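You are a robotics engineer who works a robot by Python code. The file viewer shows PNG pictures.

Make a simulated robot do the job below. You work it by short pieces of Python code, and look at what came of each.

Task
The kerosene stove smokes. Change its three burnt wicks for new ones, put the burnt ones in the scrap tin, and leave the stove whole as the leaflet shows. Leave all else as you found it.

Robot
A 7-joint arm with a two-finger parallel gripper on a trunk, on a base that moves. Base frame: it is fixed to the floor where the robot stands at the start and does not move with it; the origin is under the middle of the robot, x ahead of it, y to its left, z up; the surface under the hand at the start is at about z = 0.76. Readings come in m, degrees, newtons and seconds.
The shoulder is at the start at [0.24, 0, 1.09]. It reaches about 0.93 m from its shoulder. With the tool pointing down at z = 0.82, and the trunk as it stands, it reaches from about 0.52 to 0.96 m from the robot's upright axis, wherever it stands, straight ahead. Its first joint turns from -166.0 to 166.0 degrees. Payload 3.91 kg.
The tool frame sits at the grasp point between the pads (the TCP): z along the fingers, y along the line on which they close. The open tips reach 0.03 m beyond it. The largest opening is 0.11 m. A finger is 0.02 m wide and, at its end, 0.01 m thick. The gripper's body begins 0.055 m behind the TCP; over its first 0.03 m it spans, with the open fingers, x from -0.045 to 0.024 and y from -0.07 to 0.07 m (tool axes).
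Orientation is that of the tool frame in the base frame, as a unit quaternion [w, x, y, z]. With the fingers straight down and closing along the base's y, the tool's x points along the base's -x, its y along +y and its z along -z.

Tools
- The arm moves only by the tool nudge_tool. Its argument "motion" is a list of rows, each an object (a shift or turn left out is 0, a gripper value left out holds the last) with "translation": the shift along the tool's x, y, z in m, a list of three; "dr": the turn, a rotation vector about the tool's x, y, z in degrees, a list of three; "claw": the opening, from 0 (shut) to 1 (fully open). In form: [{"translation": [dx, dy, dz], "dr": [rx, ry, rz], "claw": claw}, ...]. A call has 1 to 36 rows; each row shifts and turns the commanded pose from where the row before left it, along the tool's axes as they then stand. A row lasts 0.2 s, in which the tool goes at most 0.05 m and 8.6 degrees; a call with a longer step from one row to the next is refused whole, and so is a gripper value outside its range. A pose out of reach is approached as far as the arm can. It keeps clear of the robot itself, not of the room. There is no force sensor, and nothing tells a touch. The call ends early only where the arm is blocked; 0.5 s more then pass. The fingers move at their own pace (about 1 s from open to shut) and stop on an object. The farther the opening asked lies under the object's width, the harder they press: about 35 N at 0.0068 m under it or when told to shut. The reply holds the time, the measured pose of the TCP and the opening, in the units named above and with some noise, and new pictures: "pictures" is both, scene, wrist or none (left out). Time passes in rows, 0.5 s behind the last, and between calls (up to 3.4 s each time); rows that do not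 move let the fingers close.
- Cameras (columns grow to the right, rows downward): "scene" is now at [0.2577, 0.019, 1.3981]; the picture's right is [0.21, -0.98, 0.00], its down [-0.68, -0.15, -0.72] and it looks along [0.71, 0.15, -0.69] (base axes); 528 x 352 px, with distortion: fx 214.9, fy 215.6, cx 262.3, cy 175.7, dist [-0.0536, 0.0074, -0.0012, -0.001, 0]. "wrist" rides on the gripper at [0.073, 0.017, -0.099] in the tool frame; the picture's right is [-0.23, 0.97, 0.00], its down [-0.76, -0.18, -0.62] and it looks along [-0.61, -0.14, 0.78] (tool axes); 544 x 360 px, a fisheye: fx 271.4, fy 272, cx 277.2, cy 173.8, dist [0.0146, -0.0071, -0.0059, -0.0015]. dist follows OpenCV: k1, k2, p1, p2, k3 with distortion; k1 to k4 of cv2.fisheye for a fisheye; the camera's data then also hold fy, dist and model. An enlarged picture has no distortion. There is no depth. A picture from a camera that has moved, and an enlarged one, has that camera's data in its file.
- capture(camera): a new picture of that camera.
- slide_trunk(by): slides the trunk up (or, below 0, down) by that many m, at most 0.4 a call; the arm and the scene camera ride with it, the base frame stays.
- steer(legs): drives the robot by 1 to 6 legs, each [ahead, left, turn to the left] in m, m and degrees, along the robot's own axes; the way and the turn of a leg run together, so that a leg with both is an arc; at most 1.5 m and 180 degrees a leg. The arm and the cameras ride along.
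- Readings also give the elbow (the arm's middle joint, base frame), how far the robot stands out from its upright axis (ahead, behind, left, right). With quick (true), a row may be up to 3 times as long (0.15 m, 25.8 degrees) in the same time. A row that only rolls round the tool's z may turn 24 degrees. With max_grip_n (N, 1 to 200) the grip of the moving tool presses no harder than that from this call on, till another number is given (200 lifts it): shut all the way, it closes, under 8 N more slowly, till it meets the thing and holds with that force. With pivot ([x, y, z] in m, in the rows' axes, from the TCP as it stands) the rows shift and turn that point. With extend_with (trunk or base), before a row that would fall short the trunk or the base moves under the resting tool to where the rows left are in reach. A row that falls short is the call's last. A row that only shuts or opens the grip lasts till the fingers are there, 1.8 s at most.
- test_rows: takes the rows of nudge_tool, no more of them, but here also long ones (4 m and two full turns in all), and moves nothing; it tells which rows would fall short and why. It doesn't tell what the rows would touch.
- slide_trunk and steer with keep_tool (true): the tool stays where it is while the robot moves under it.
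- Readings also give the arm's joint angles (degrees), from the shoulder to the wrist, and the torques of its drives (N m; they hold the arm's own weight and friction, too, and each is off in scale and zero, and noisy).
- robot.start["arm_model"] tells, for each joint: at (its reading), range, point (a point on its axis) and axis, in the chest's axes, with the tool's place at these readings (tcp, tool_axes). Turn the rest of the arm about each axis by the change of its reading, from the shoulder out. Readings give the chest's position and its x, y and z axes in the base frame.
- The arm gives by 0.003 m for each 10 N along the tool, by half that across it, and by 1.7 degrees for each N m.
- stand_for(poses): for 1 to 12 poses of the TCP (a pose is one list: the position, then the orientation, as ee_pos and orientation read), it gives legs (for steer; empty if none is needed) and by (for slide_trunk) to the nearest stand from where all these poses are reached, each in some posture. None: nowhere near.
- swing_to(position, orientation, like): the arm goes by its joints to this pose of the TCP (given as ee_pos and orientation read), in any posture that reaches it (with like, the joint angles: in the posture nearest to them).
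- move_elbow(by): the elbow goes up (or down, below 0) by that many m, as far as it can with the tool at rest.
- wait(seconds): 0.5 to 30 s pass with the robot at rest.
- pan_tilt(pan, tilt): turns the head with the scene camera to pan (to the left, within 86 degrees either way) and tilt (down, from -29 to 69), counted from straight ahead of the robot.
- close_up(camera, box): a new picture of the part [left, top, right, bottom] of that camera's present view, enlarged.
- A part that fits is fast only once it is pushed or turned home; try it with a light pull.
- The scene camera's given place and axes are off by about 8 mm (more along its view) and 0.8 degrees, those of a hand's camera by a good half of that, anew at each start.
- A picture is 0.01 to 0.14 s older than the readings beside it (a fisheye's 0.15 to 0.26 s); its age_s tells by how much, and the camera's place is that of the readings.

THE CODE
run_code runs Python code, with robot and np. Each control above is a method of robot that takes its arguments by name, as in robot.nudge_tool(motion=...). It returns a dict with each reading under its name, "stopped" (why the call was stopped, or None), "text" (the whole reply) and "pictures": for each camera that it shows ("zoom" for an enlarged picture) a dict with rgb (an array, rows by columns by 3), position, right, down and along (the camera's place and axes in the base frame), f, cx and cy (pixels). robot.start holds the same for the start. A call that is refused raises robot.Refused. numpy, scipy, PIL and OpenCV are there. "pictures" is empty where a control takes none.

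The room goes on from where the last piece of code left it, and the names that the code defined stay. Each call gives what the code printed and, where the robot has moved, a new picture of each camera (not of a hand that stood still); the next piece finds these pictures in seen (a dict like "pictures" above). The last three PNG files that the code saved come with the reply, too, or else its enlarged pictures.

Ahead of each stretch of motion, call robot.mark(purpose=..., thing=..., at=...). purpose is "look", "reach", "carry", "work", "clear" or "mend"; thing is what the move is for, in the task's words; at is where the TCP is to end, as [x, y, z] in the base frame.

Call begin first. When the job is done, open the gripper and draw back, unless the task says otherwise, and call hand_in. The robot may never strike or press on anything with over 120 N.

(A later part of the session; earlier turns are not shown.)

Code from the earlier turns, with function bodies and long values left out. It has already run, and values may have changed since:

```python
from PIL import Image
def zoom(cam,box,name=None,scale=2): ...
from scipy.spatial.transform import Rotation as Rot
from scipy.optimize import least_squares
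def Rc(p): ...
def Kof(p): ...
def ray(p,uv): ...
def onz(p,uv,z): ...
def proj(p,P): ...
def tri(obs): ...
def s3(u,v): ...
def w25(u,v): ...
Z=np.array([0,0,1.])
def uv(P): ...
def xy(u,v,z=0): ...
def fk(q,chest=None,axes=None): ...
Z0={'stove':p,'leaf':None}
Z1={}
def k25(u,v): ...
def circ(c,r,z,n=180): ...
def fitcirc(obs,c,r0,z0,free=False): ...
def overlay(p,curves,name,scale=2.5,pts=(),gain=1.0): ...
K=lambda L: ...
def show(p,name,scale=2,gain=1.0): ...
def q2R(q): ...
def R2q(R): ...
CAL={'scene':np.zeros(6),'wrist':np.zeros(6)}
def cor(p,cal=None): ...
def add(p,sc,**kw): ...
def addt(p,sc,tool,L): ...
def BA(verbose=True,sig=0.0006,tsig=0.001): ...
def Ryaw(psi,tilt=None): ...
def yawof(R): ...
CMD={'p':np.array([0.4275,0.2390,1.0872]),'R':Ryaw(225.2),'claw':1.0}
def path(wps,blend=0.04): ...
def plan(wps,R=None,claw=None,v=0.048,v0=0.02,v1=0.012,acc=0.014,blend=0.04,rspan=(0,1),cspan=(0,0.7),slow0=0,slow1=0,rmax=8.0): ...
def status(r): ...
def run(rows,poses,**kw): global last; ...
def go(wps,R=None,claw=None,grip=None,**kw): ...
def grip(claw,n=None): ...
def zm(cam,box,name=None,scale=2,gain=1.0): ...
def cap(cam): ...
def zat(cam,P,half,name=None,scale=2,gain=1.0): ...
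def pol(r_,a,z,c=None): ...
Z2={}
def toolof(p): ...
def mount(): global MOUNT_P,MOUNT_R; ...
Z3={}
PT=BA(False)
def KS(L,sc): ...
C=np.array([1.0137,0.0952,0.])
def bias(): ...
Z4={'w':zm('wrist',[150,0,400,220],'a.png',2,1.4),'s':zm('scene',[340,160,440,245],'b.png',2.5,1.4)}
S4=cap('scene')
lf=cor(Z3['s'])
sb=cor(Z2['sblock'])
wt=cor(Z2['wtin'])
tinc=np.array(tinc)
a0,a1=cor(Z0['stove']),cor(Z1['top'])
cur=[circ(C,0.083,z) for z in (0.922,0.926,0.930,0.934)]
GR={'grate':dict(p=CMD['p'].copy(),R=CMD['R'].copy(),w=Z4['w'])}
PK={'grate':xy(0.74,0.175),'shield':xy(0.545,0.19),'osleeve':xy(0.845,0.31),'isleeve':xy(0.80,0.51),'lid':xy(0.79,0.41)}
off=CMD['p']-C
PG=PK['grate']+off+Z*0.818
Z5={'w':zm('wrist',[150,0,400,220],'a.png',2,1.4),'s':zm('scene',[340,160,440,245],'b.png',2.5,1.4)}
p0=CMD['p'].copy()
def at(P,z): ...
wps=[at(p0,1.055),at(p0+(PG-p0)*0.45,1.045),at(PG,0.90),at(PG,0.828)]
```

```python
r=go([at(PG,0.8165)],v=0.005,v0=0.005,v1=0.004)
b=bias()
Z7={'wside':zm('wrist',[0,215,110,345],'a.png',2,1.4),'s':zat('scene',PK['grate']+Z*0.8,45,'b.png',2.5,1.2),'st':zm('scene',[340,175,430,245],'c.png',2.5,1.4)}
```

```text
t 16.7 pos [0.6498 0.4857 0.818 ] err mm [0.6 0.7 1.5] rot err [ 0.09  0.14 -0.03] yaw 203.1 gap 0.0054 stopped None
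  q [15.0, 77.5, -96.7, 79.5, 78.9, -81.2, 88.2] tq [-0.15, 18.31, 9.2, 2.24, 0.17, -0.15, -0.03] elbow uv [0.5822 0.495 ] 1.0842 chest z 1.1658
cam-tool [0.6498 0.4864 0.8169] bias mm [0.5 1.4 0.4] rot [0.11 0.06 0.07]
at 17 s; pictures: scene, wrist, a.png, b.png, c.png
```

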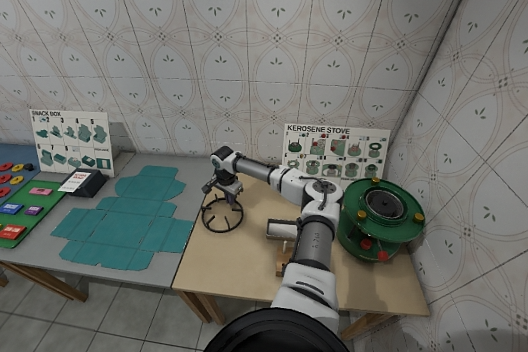

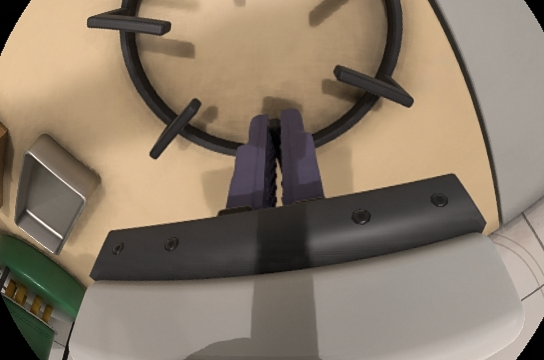

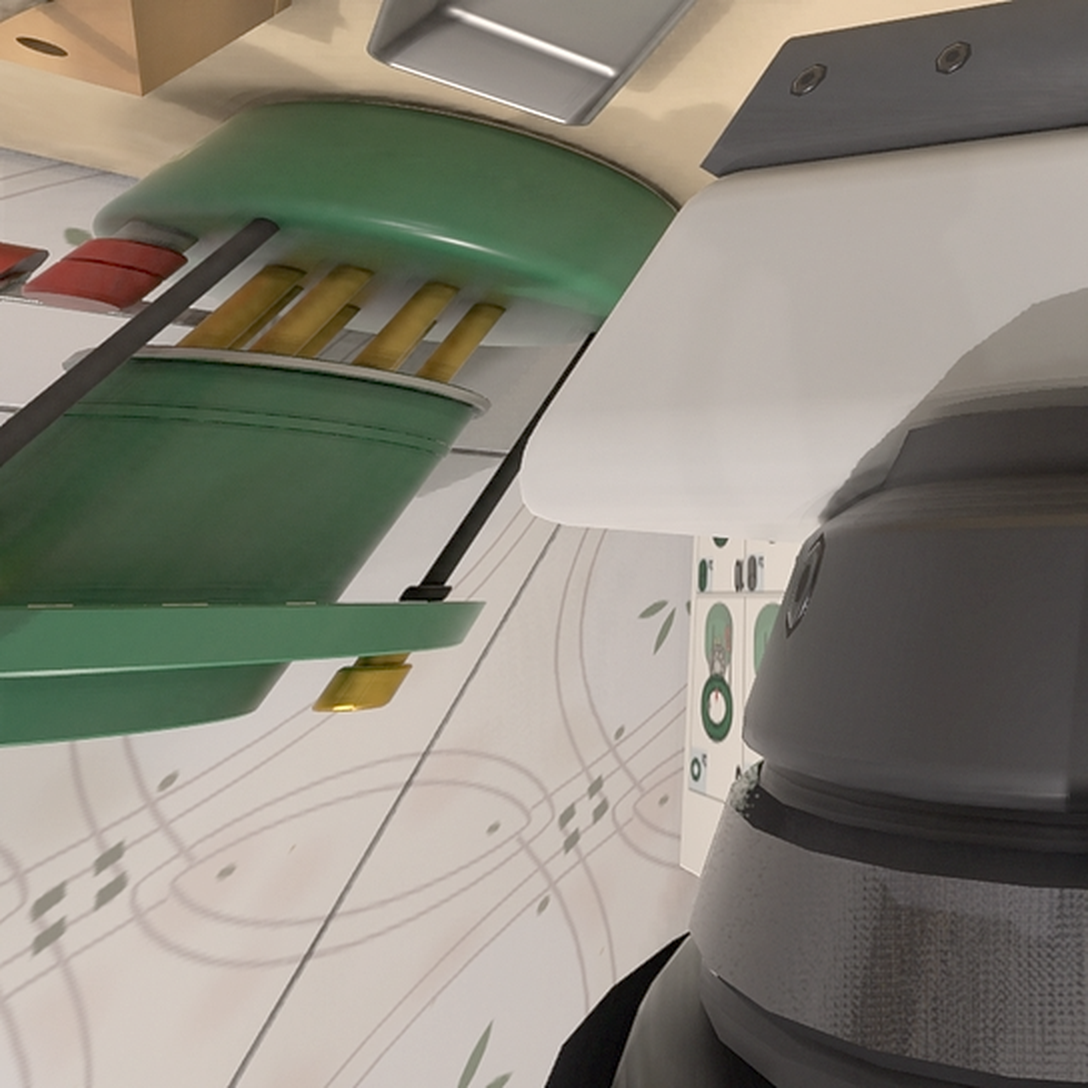

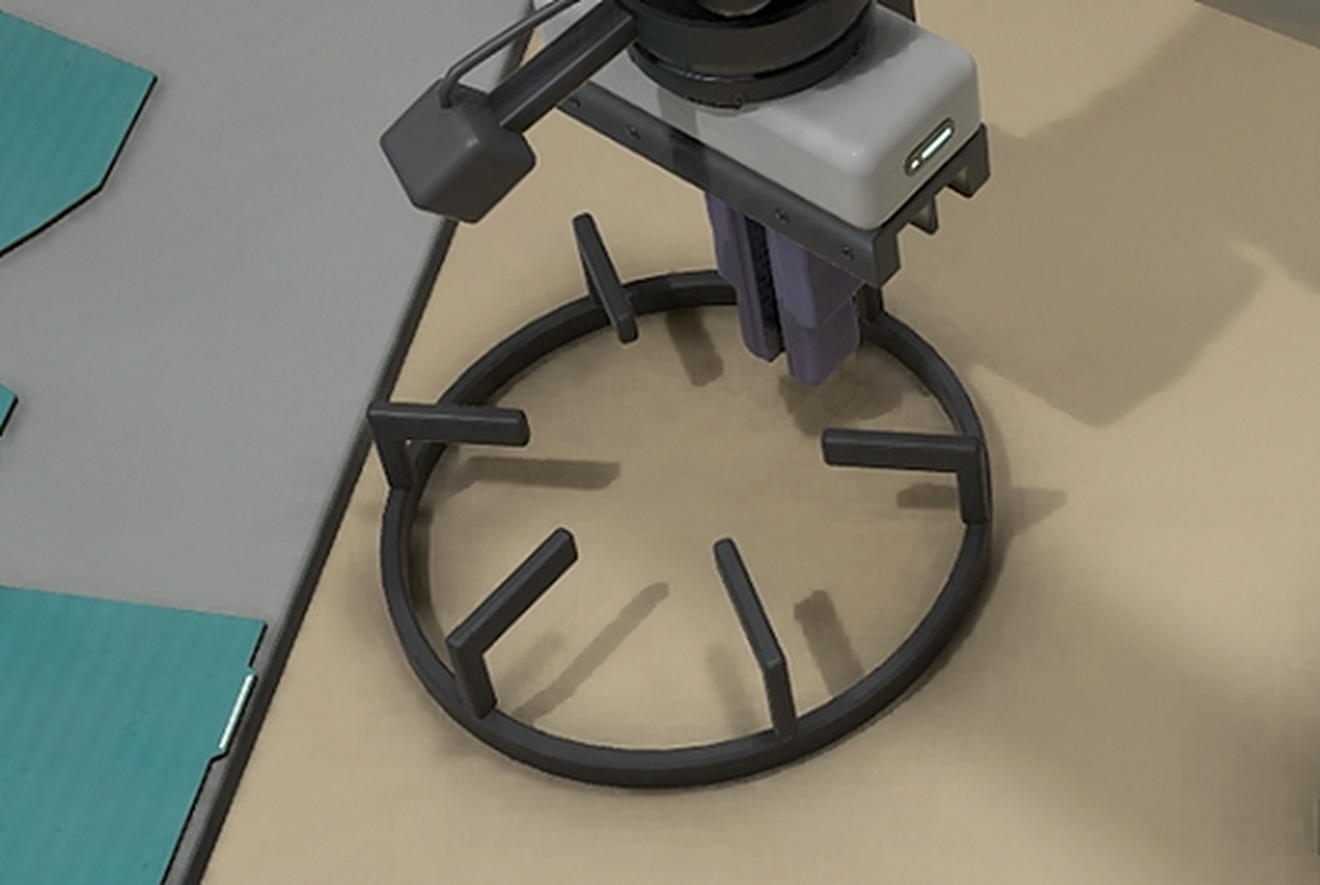

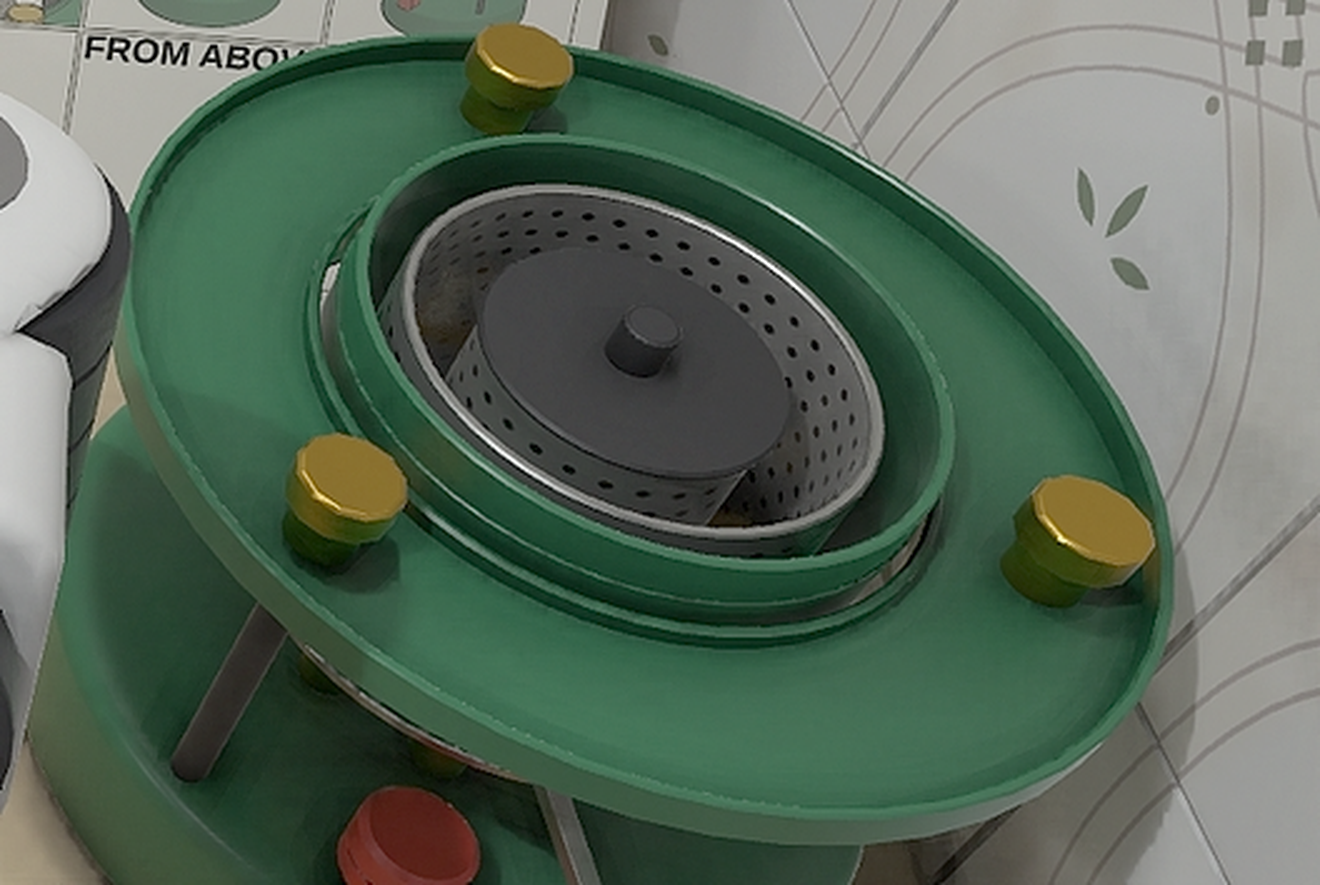

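```python
def seq(*steps,**kw):
    # steps: ('go',wps,R,claw,kw) / ('claw',c) / ('hold',n); one call
    save=dict(CMD);rows=[];poses=[]
    for s in steps:
        if s[0]=='go':
            r_,p_=plan(s[1],s[2],s[3],**(s[4] if len(s)>4 else {}))
        elif s[0]=='claw': r_,p_=[{'claw':float(s[1])}],[(CMD['p'],CMD['R'])]
        elif s[0]=='hold': r_,p_=[{'translation':[0,0,0]}]*s[1],[(CMD['p'],CMD['R'])]*s[1]
        rows+=r_;poses+=p_;CMD['p'],CMD['R']=poses[-1][0].copy(),poses[-1][1].copy()
        for row in r_:
            if 'claw' in row: CMD['claw']=row['claw']
    CMD.update(save)
    if kw.pop('test',False): return robot.test_rows(motion=rows)['text'],len(rows)
    return run(rows,poses,**kw)
r=go([at(PG,0.8145)],v=0.004,v0=0.004,v1=0.004);b=bias()
wa=zm('wrist',[130,0,430,240])
GR['grate']['park']=CMD['p'].copy()
robot.mark(purpose='clear',thing='pan support of the stove',at=[float(x) for x in at(PG,0.87)])
r=grip(0.17);b=bias()
wb=zm('wrist',[130,0,430,240],'a.png',2,1.2)
GR['grate']['wpark']=wb
d=np.abs(wa['rgb'].astype(int)-wb['rgb'].astype(int)).astype(np.uint8);Image.fromarray(np.clip(d*3.,0,255).astype(np.uint8)).resize((1088,1088)).save('b.png')
ws=cor(Z7['wside'])
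overlay(ws,[circ(C,0.075,0.855),circ(C,0.075,0.865),circ(C,0.124,0.934),circ(C,0.07,0.949),circ(C,0.11,0.76),circ(C,0.045,0.815)],'c.png',2,gain=1.4)
```

```text
t 17.0 pos [0.649  0.4852 0.8159] err mm [-0.2  0.2  1.4] rot err [0.09 0.14 0.08] yaw 203.2 gap 0.0054 stopped None
  q [14.9, 77.4, -96.7, 79.4, 78.8, -81.2, 88.1] tq [-0.78, 18.14, 8.77, 1.55, 0.16, -0.19, -0.02] elbow uv [0.5817 0.4926] 1.08 chest z 1.1658
cam-tool [0.6509 0.4854 0.8164] bias mm [1.7 0.5 1.9] rot [0.07 0.12 0.  ]
t 17.8 pos [0.6491 0.4853 0.816 ] err mm [-0.1  0.3  1.5] rot err [0.09 0.14 0.08] yaw 203.2 gap 0.0186 stopped None
  q [14.9, 77.4, -96.7, 79.3, 78.8, -81.1, 88.1] tq [-0.25, 16.75, 7.77, 1.48, 0.06, -0.18, -0.08] elbow uv [0.5817 0.4926] 1.08 chest z 1.1658
cam-tool [0.6509 0.4855 0.8164] bias mm [1.6 0.5 1.9] rot [0.1  0.08 0.  ]
at 18 s; pictures: scene, wrist, a.png, b.png, c.png
```

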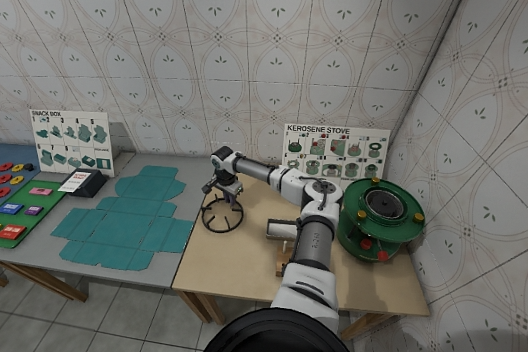

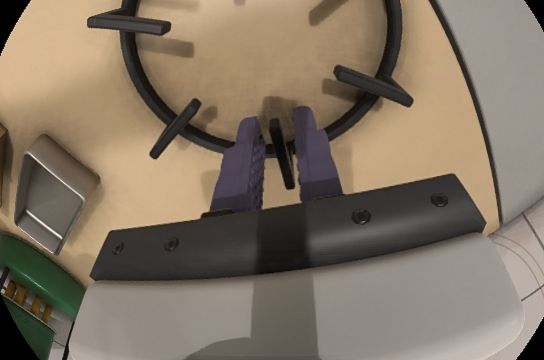

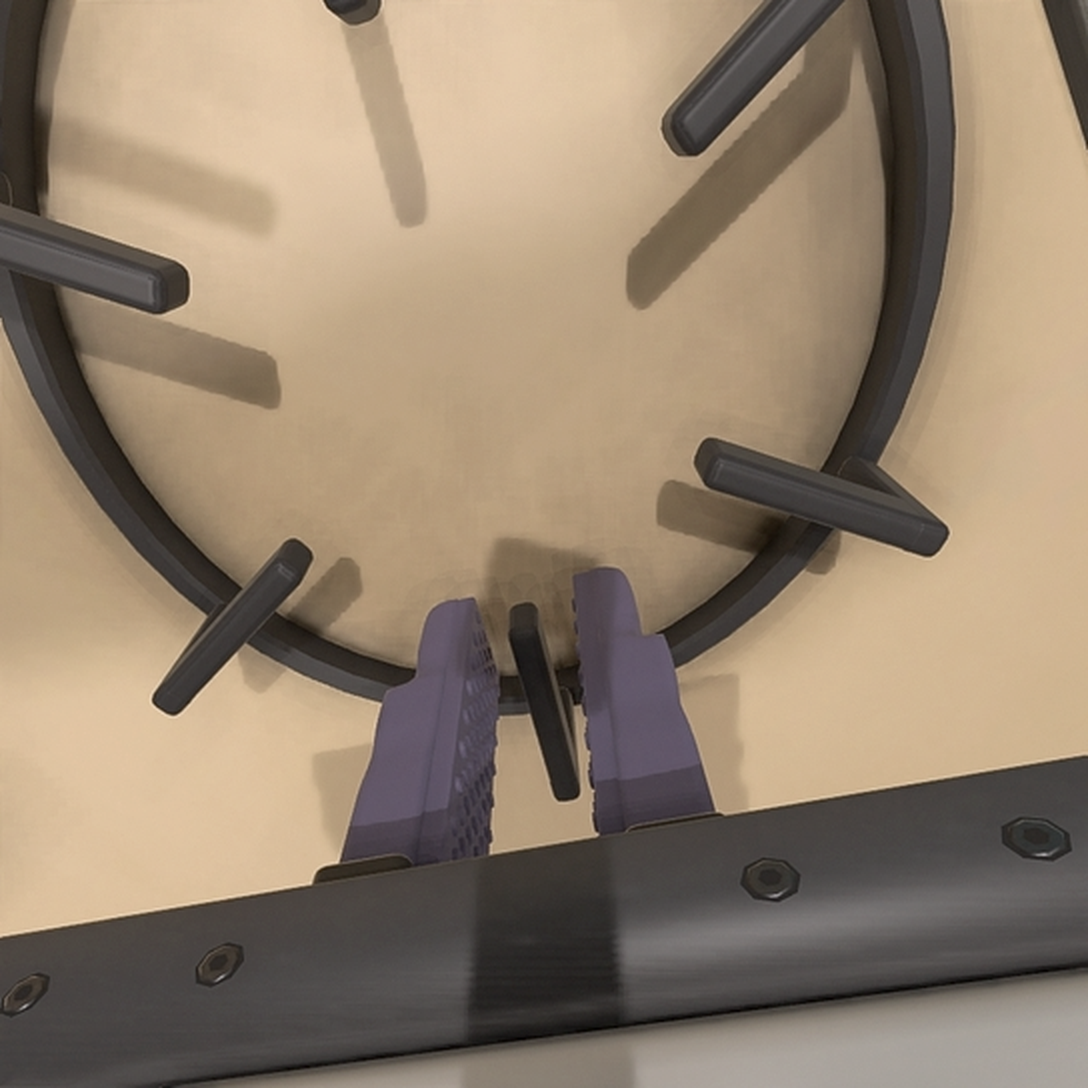

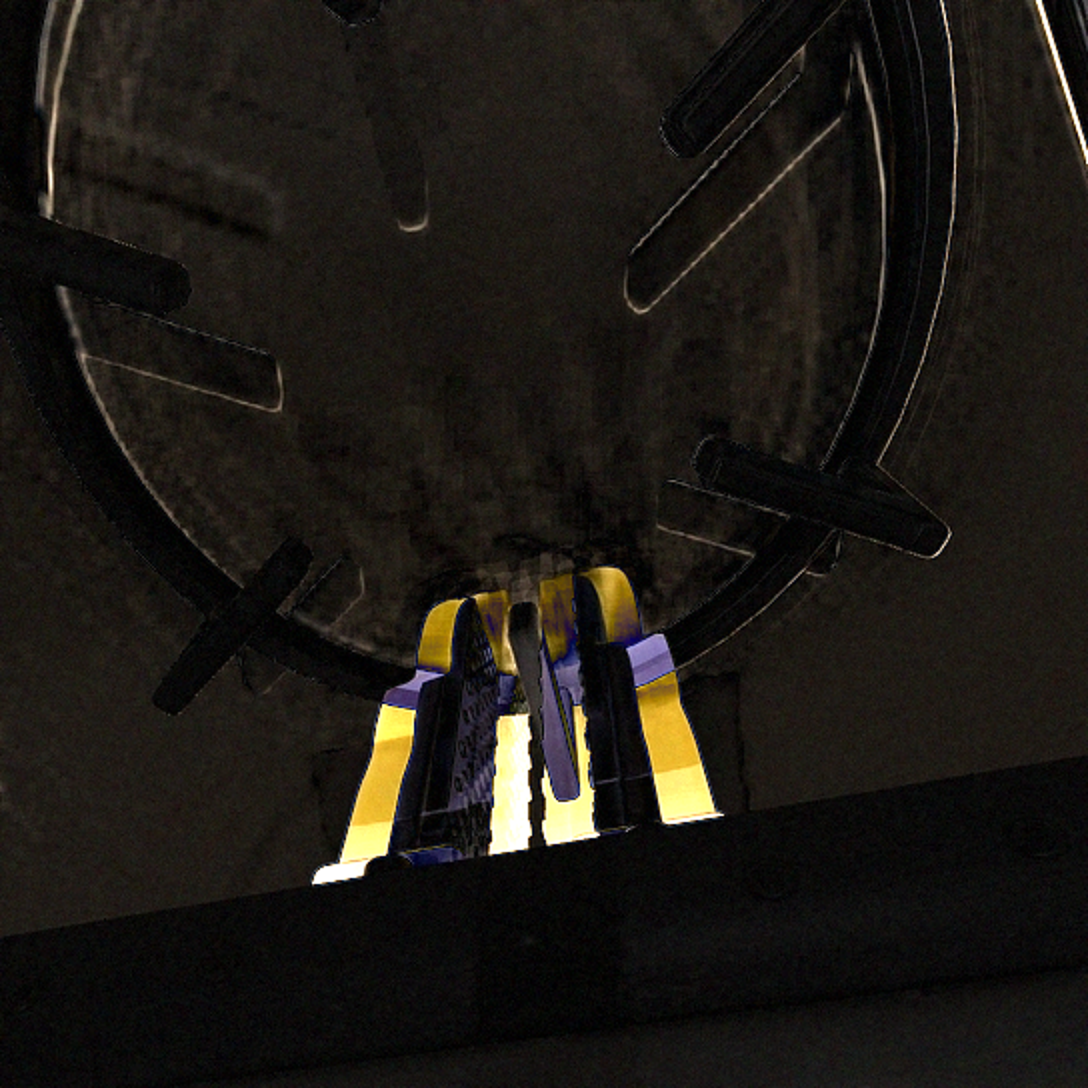

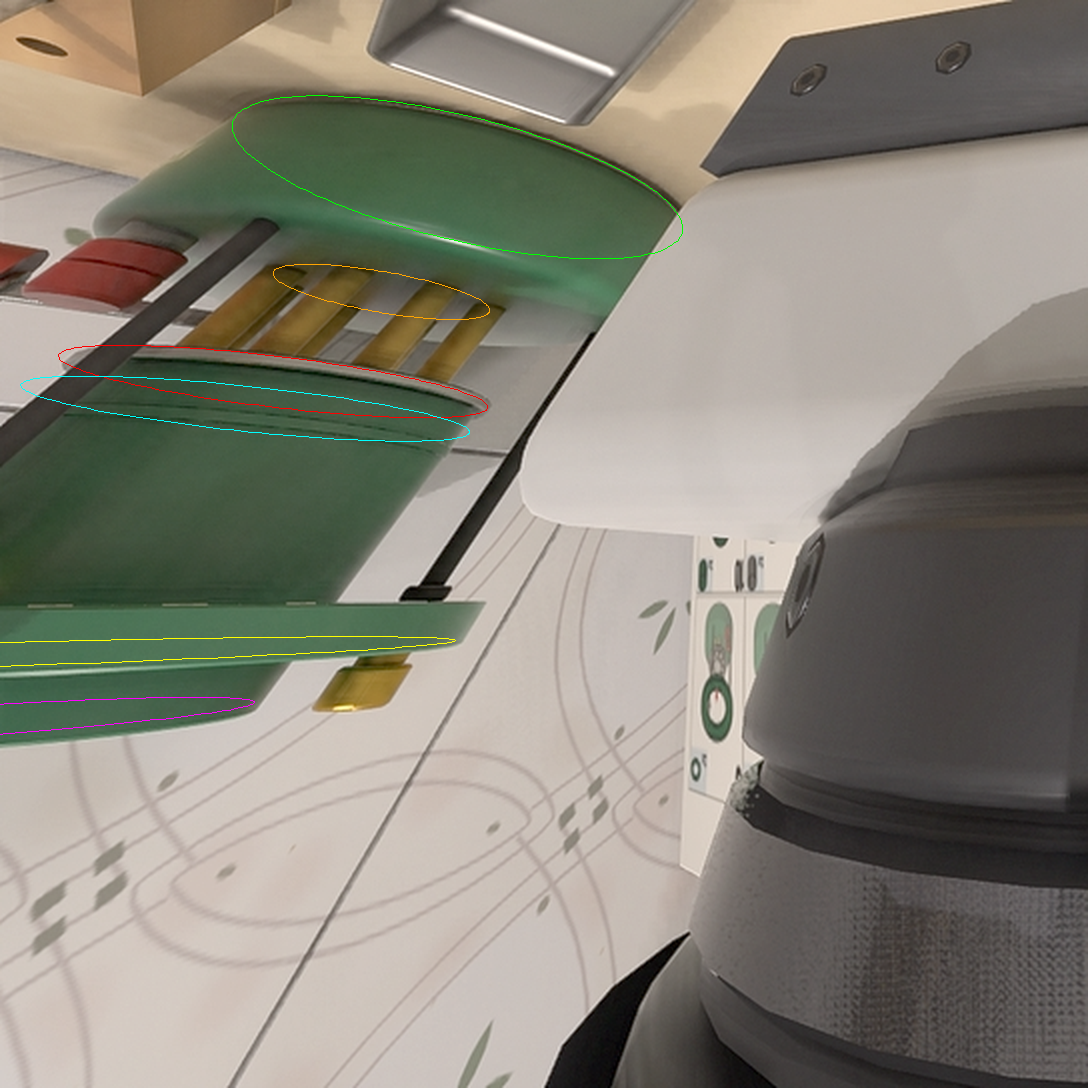

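```python
def toolcam(p):
    # the corrected camera in the tool frame
    q=dict(p);R=MOUNT_R@Rot.from_rotvec(CAL['wrist'][3:]).as_matrix()
    q['position']=MOUNT_P+MOUNT_R@CAL['wrist'][:3];q['right'],q['down'],q['along']=R[:,0],R[:,1],R[:,2];return q
def onplane(p,uv_,n,d):
    n=np.array(n,float);r_=ray(p,uv_);t=(d-p['position']@n)/(r_@n);return p['position']+r_*t[:,None]
mount()
t=toolcam(Z2['wtin'])
print(onplane(t,KS([(487,868),(529,857),(560,847),(595,848),(615,858),(632,878),(665,930),(693,1000),(775,1000),(830,1085)],2),[1,0,0],0.01)*1000-[0,33.25,0])
t=toolcam(Z2['wstove'])
print(onplane(t,KS([(918,361),(890,365),(860,372),(835,392),(815,430),(797,500),(735,537),(680,660),(585,835)],2),[1,0,0],0.01)*1000+[0,33.25,0])
wf=zm('wrist',[235,95,325,185],'a.png',2,1.3)
# rim edges from the sharp top view
w=cor(Z3['wgap2'])
for nm,pts,z in [('sleeve in',[(292,240),(292,400),(262,600)],0.9446),('sleeve out',[(352,240),(348,400),(318,600)],0.9446),('shield in',[(565,190),(555,380),(528,560)],0.949),('shield out',[(632,190),(613,380),(582,560)],0.949)]:
    P=onz(w,KS(pts,2),z);print(nm,np.hypot(*(P-C)[:,:2].T),np.degrees(np.arctan2(*(P-C)[:,1::-1].T)))
w=cor(Z3['wL'])
for nm,pts,z in [('sleeve in',[(752,150),(755,350),(790,540)],0.9446),('sleeve out',[(720,150),(724,350),(760,540)],0.9446),('shield in',[(588,100),(590,330),(630,500)],0.949),('shield out',[(552,100),(555,330),(598,500)],0.949)]:
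    P=onz(w,KS(pts,2),z);print(nm,np.hypot(*(P-C)[:,:2].T),np.degrees(np.arctan2(*(P-C)[:,1::-1].T)))
```

```text
[ 0.0733  0.0168 -0.098 ] [0.001  0.0005 0.001 ] [0.0625 0.0798 0.0809]
[[ 10.       0.2795  28.7586]
 [ 10.       3.5892  29.081 ]
 [ 10.       6.0929  29.6518]
 [ 10.       8.4525  28.1302]
 [ 10.       9.4143  25.6649]
 [ 10.       9.7719  21.746 ]
 [ 10.       9.9442  12.6957]
 [ 10.       9.207    2.372 ]
 [ 10.      13.8357   0.2736]
 [ 10.      13.8259 -10.7118]]
[[ 10.       0.2094  28.3857]
 [ 10.      -3.2436  28.9239]
 [ 10.      -6.8312  28.8101]
 [ 10.      -8.9617  25.1506]
 [ 10.      -9.2904  17.1942]
 [ 10.      -7.6228   3.4157]
 [ 10.     -12.7979  -1.1345]
 [ 10.     -12.2328 -19.2173]
 [ 10.     -13.1012 -38.6253]]
sleeve in [0.0533 0.0534 0.0535] [112.8003 104.5274  93.6184]
sleeve out [0.0565 0.0565 0.0567] [112.1026 104.3155  94.029 ]
shield in [0.0667 0.0668 0.067 ] [112.6528 105.0918  97.5247]
shield out [0.0702 0.07   0.0701] [112.0535 104.8937  97.6652]
sleeve in [0.0541 0.0537 0.0554] [-102.7367  -85.0157  -66.6462]
sleeve out [0.0569 0.0568 0.0585] [-101.5296  -84.7015  -67.3324]
shield in [0.0671 0.0679 0.0685] [-101.4851  -85.6879  -73.0936]
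shield out [0.0702 0.0713 0.0717] [-100.4791  -85.382   -73.3765]
at 18 s; pictures: a.png
```

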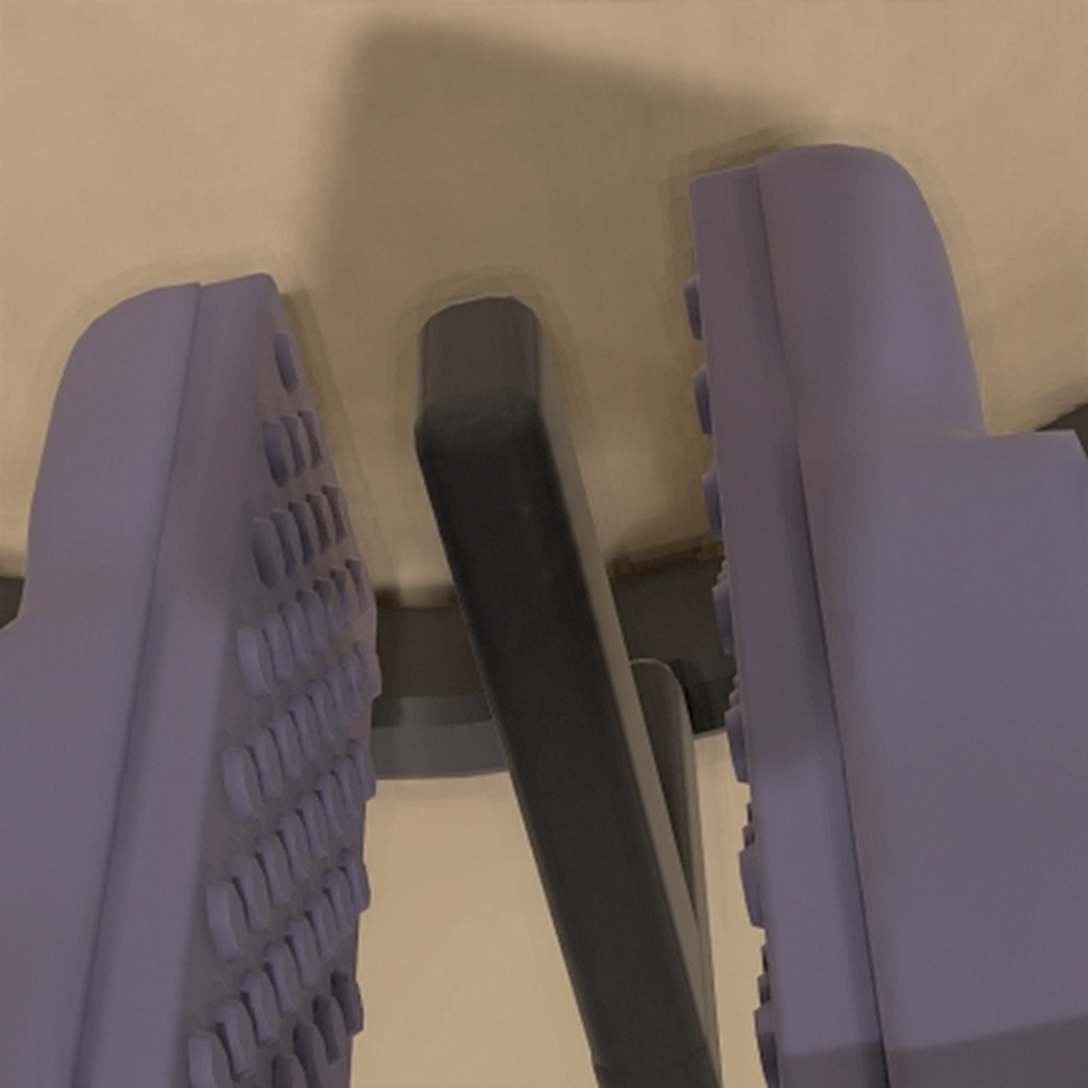

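```python
p0=CMD['p'].copy()
H=pol(0.0695,113.2,0.988)
robot.mark(purpose='reach',thing='shield of the stove',at=[float(x) for x in at(H,0.968)])
r=go([at(p0,0.88),at(p0+(H-p0)*0.55,1.02),at(H,1.02),H],Ryaw(203.2),0.068,blend=[0.035,0.1,0.025],cspan=(0.15,0.6),v1=0.008)
b=bias()
Z8={'w':zm('wrist',[100,0,350,200],'a.png',2.4,1.3),'wf':zm('wrist',[225,70,315,160],'b.png',2,1.3),'s':zat('scene',H-Z*0.03,24,'c.png',2.5,1.4)}
```

```text
t 21.1 pos [0.9875 0.1616 0.9872] err mm [ 1.2  2.5 -0.8] rot err [ 0.2   0.16 -0.02] yaw 203.2 gap 0.009 stopped None
  q [65.3, 89.5, -85.2, 86.6, 89.4, -94.6, 43.3] tq [-0.63, 16.36, 8.29, 0.77, -0.12, -0.07, -0.01] elbow uv [0.3889 0.7298] 1.1614 chest z 1.1636
cam-tool [0.9861 0.1601 0.9879] bias mm [-0.2  1.  -0.1] rot [ 0.2   0.17 -0.04]
at 21 s; pictures: scene, wrist, a.png, b.png, c.png
```

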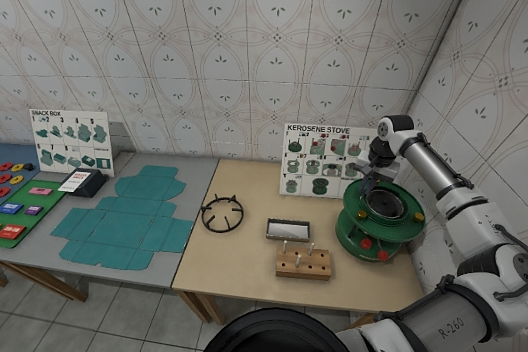

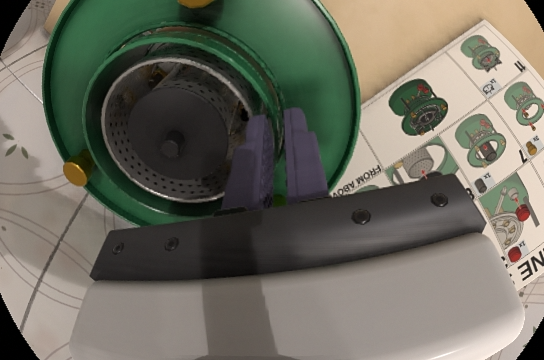

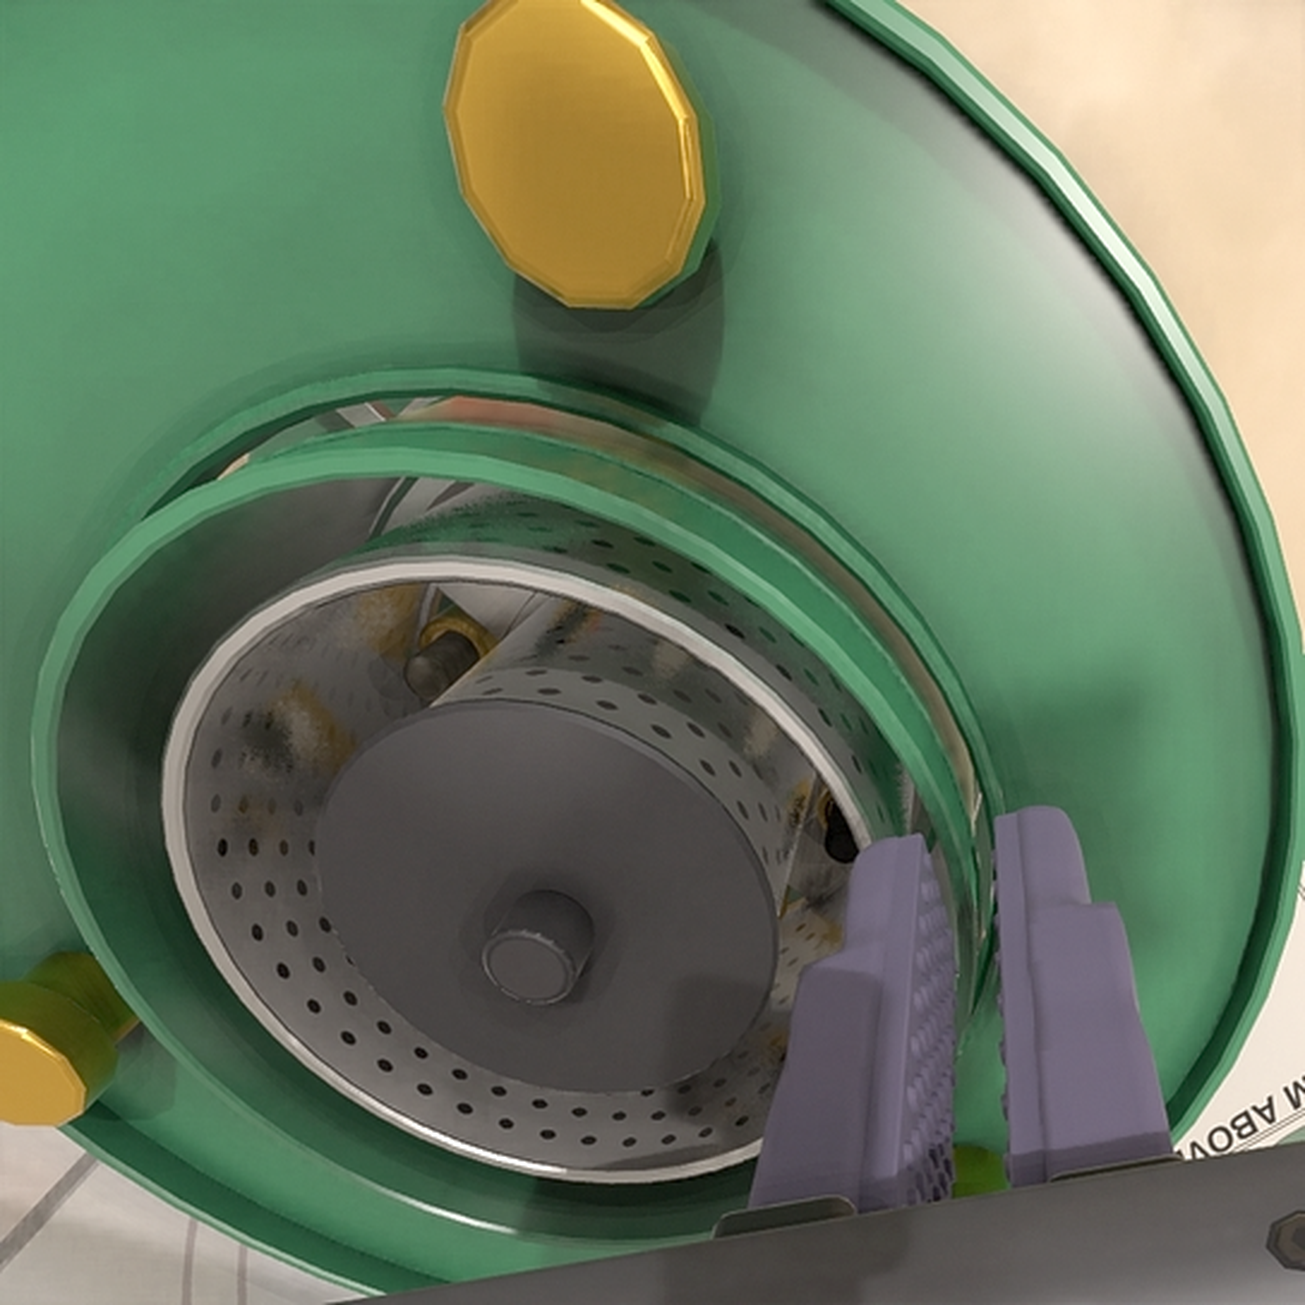

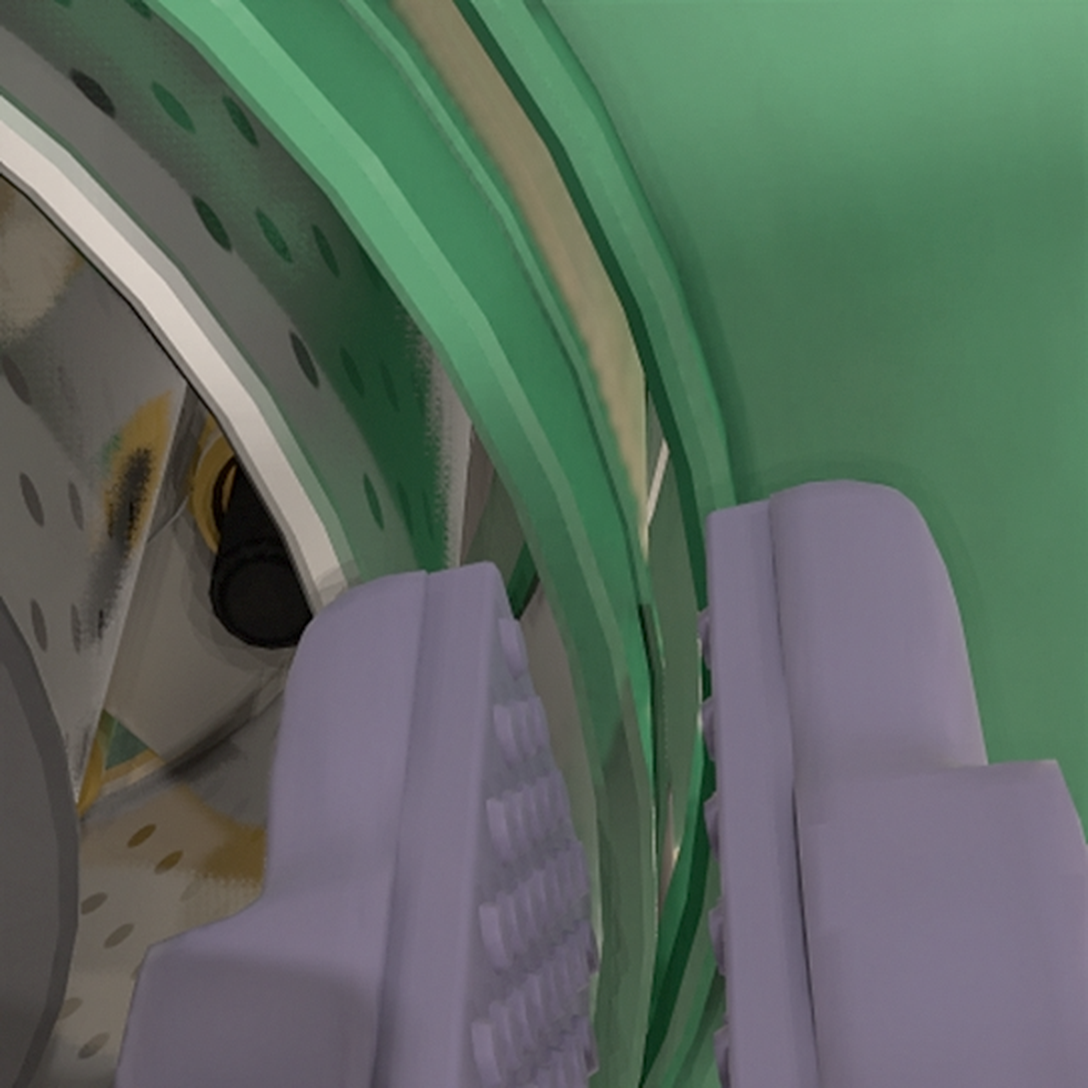

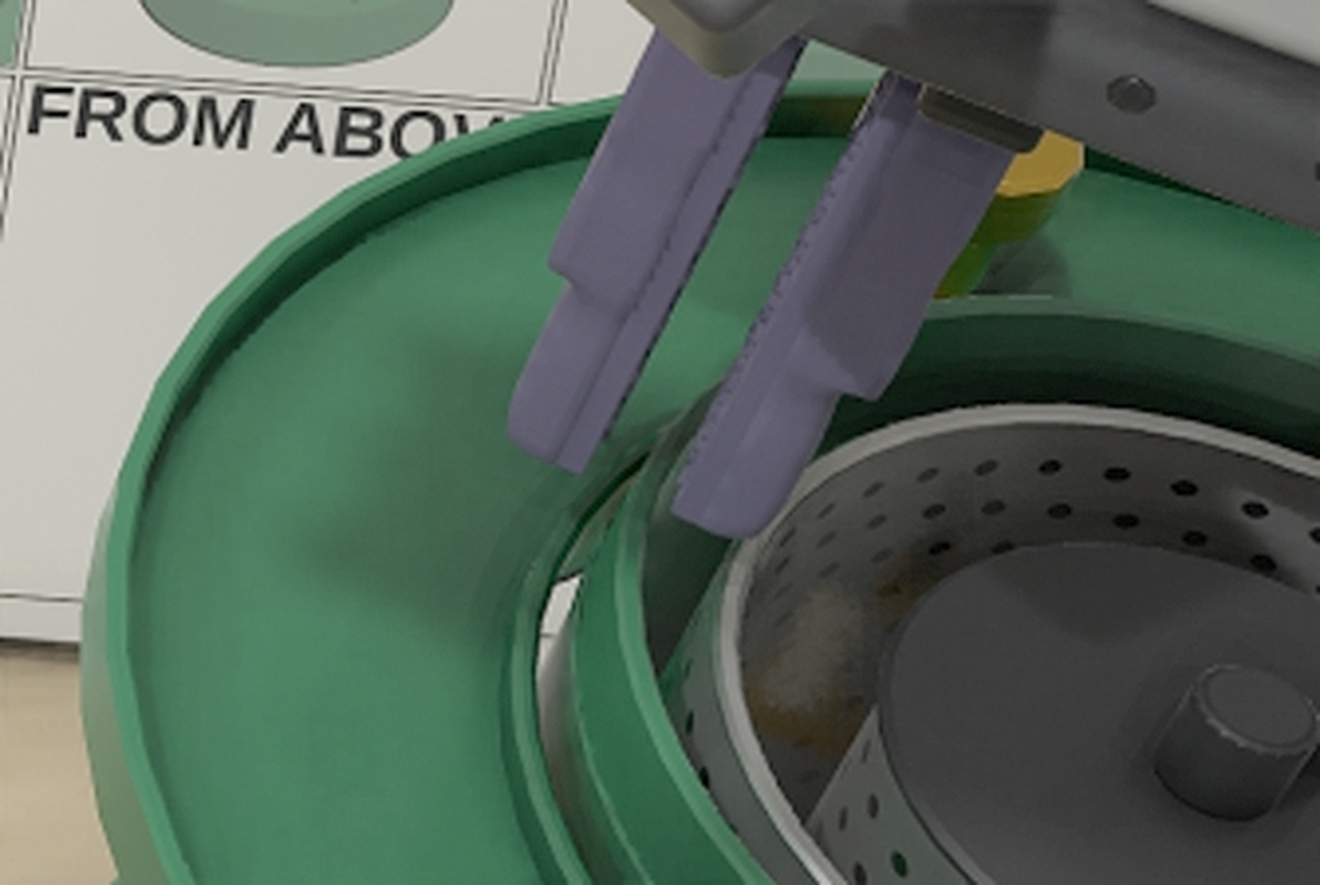

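```python
add(Z8['w'],2.4,knob=(528,966),nA=(574,143))
tf=toolcam(Z8['wf']);tw=toolcam(Z8['w'])
print('pads',onplane(tf,KS([(495,563),(706,517)],2),[1,0,0],0.01)*1000,onplane(tf,KS([(599,962)],2),[1,0,0],-0.01)*1000)
addt(Z8['wf'],2,toolof(Z8['wf']),[((.01,-.0045,.03),(495,563)),((.01,.0045,.03),(706,517))])
sh_in=[(tf,KS([(160,12),(320,182),(440,368),(520,520),(578,680),(598,830)],2)),(tw,KS([(400,476),(250,497),(130,560),(65,680),(58,800),(100,930),(600,508),(750,600)],2.4))]
sh_out=[(tf,KS([(250,12),(385,165),(490,325),(570,490),(630,680),(655,850)],2)),(tw,KS([(400,446),(240,470),(110,552),(42,670),(36,800),(600,480),(750,565)],2.4))]
sl_out=[(tf,KS([(10,97),(185,268),(280,420),(350,560)],2)),(tw,KS([(450,556),(300,583),(190,680),(163,790),(230,980),(400,1130),(600,1183),(650,600)],2.4))]
for nm,o,r0 in [('shield in',sh_in,0.067),('shield out',sh_out,0.070),('sleeve out',sl_out,0.0567)]:
    for z in (0.037,0.039,0.041,0.043,0.045):
        P=np.vstack([onz(p,q,z) for p,q in o])
        s=least_squares(lambda x:np.hypot(P[:,0]-x[0],P[:,1]-x[1])-x[2],[0,-0.07,0.06]);print(nm,z,s.x*1000,'edge y',(s.x[1]+s.x[2])*1000,np.round(np.std(s.fun)*1000,2))
PT=BA(False);print({k:PT[k] for k in('nA','nB','nC','knob')})
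```

```text
pads [[10.     -4.8035 28.4177]
 [10.      5.3585 28.4111]] [[-10.      -4.5881  23.9385]]
shield in 0.037 [  0.4037 -70.8384  66.8798] edge y -3.9586044913616503 0.29
shield in 0.039 [ -0.6034 -72.0732  67.8258] edge y -4.247359912822255 0.29
shield in 0.041 [ -1.6105 -73.308   68.7719] edge y -4.536115333524437 0.3
shield in 0.043 [ -2.6176 -74.5427  69.7179] edge y -4.824870743331947 0.3
shield in 0.045 [ -3.6247 -75.7775  70.6639] edge y -5.113626136738381 0.31
shield out 0.037 [  0.5511 -70.5388  69.5554] edge y -0.9834029807156836 0.25
shield out 0.039 [ -0.4539 -71.7693  70.5392] edge y -1.2300757659910593 0.25
shield out 0.041 [ -1.4589 -72.9998  71.5231] edge y -1.4767469026869677 0.25
shield out 0.043 [ -2.4639 -74.2304  72.507 ] edge y -1.7234180715550995 0.26
shield out 0.045 [ -3.4689 -75.4609  73.4908] edge y -1.970089293152788 0.26
sleeve out 0.037 [  2.9801 -67.1519  54.5655] edge y -12.586396071998664 0.34
sleeve out 0.039 [  2.0095 -68.3345  55.3373] edge y -12.99719226504411 0.34
sleeve out 0.041 [  1.0388 -69.5171  56.1091] edge y -13.407988288996968 0.35
sleeve out 0.043 [  0.0682 -70.6998  56.881 ] edge y -13.81878417574329 0.35
sleeve out 0.045 [ -0.9025 -71.8824  57.6528] edge y -14.229579932804027 0.36
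scene [ 2.7138  1.8729 -3.8226] [-0.6429  0.2877  0.0775] sd [1.3 0.8 0.5] [0.06 0.09 0.04]
wrist [-0.0002  5.2293 -3.836 ] [ 0.0345 -0.124   0.0668] sd [0.3 0.3 0.6] [0.07 0.05 0.05]
tool [0.2 0.8 0.6 0.7 0.4 0.9 1.1 0.6 0.5 0.6 1.5 2.4 0.7 0.8 1.  0.6 1.5 0.8 0.9] rms 0.6736917440517927
{'nA': array([0.9141, 0.1068, 0.9517]), 'nB': array([1.073 , 0.1754, 0.9513]), 'nC': array([1.0537, 0.0032, 0.952 ]), 'knob': array([1.0143, 0.0953, 0.9535])}
at 21 s; pictures: none, as the robot has not moved
```

```python
def tmove(d): return CMD['p']+CMD['R']@np.array(d,float)
rows,poses=plan([tmove([0,-0.0031,0.006])],v=0.004,v0=0.004,v1=0.004)
rows[0]['claw']=0.0043/0.11
r=run(rows,poses);b=bias()
Z9={'wf':zm('wrist',[225,70,315,160],'b.png',2,1.3),'s':zat('scene',H-Z*0.03,24,'c.png',2.5,1.4)}
```

```text
t 22.0 pos [0.9891 0.1577 0.9807] err mm [ 1.6  1.5 -1.3] rot err [ 0.2   0.16 -0.02] yaw 203.2 gap 0.0039 stopped None
  q [65.8, 88.9, -85.6, 86.8, 88.9, -94.3, 43.0] tq [-0.37, 17.14, 8.38, 0.1, -0.07, -0.24, -0.06] elbow uv [0.389  0.7284] 1.1604 chest z 1.1636
cam-tool [0.9869 0.1575 0.9817] bias mm [-0.6  1.3 -0.3] rot [0.19 0.21 0.  ]
at 22 s; pictures: scene, wrist, b.png, c.png
```

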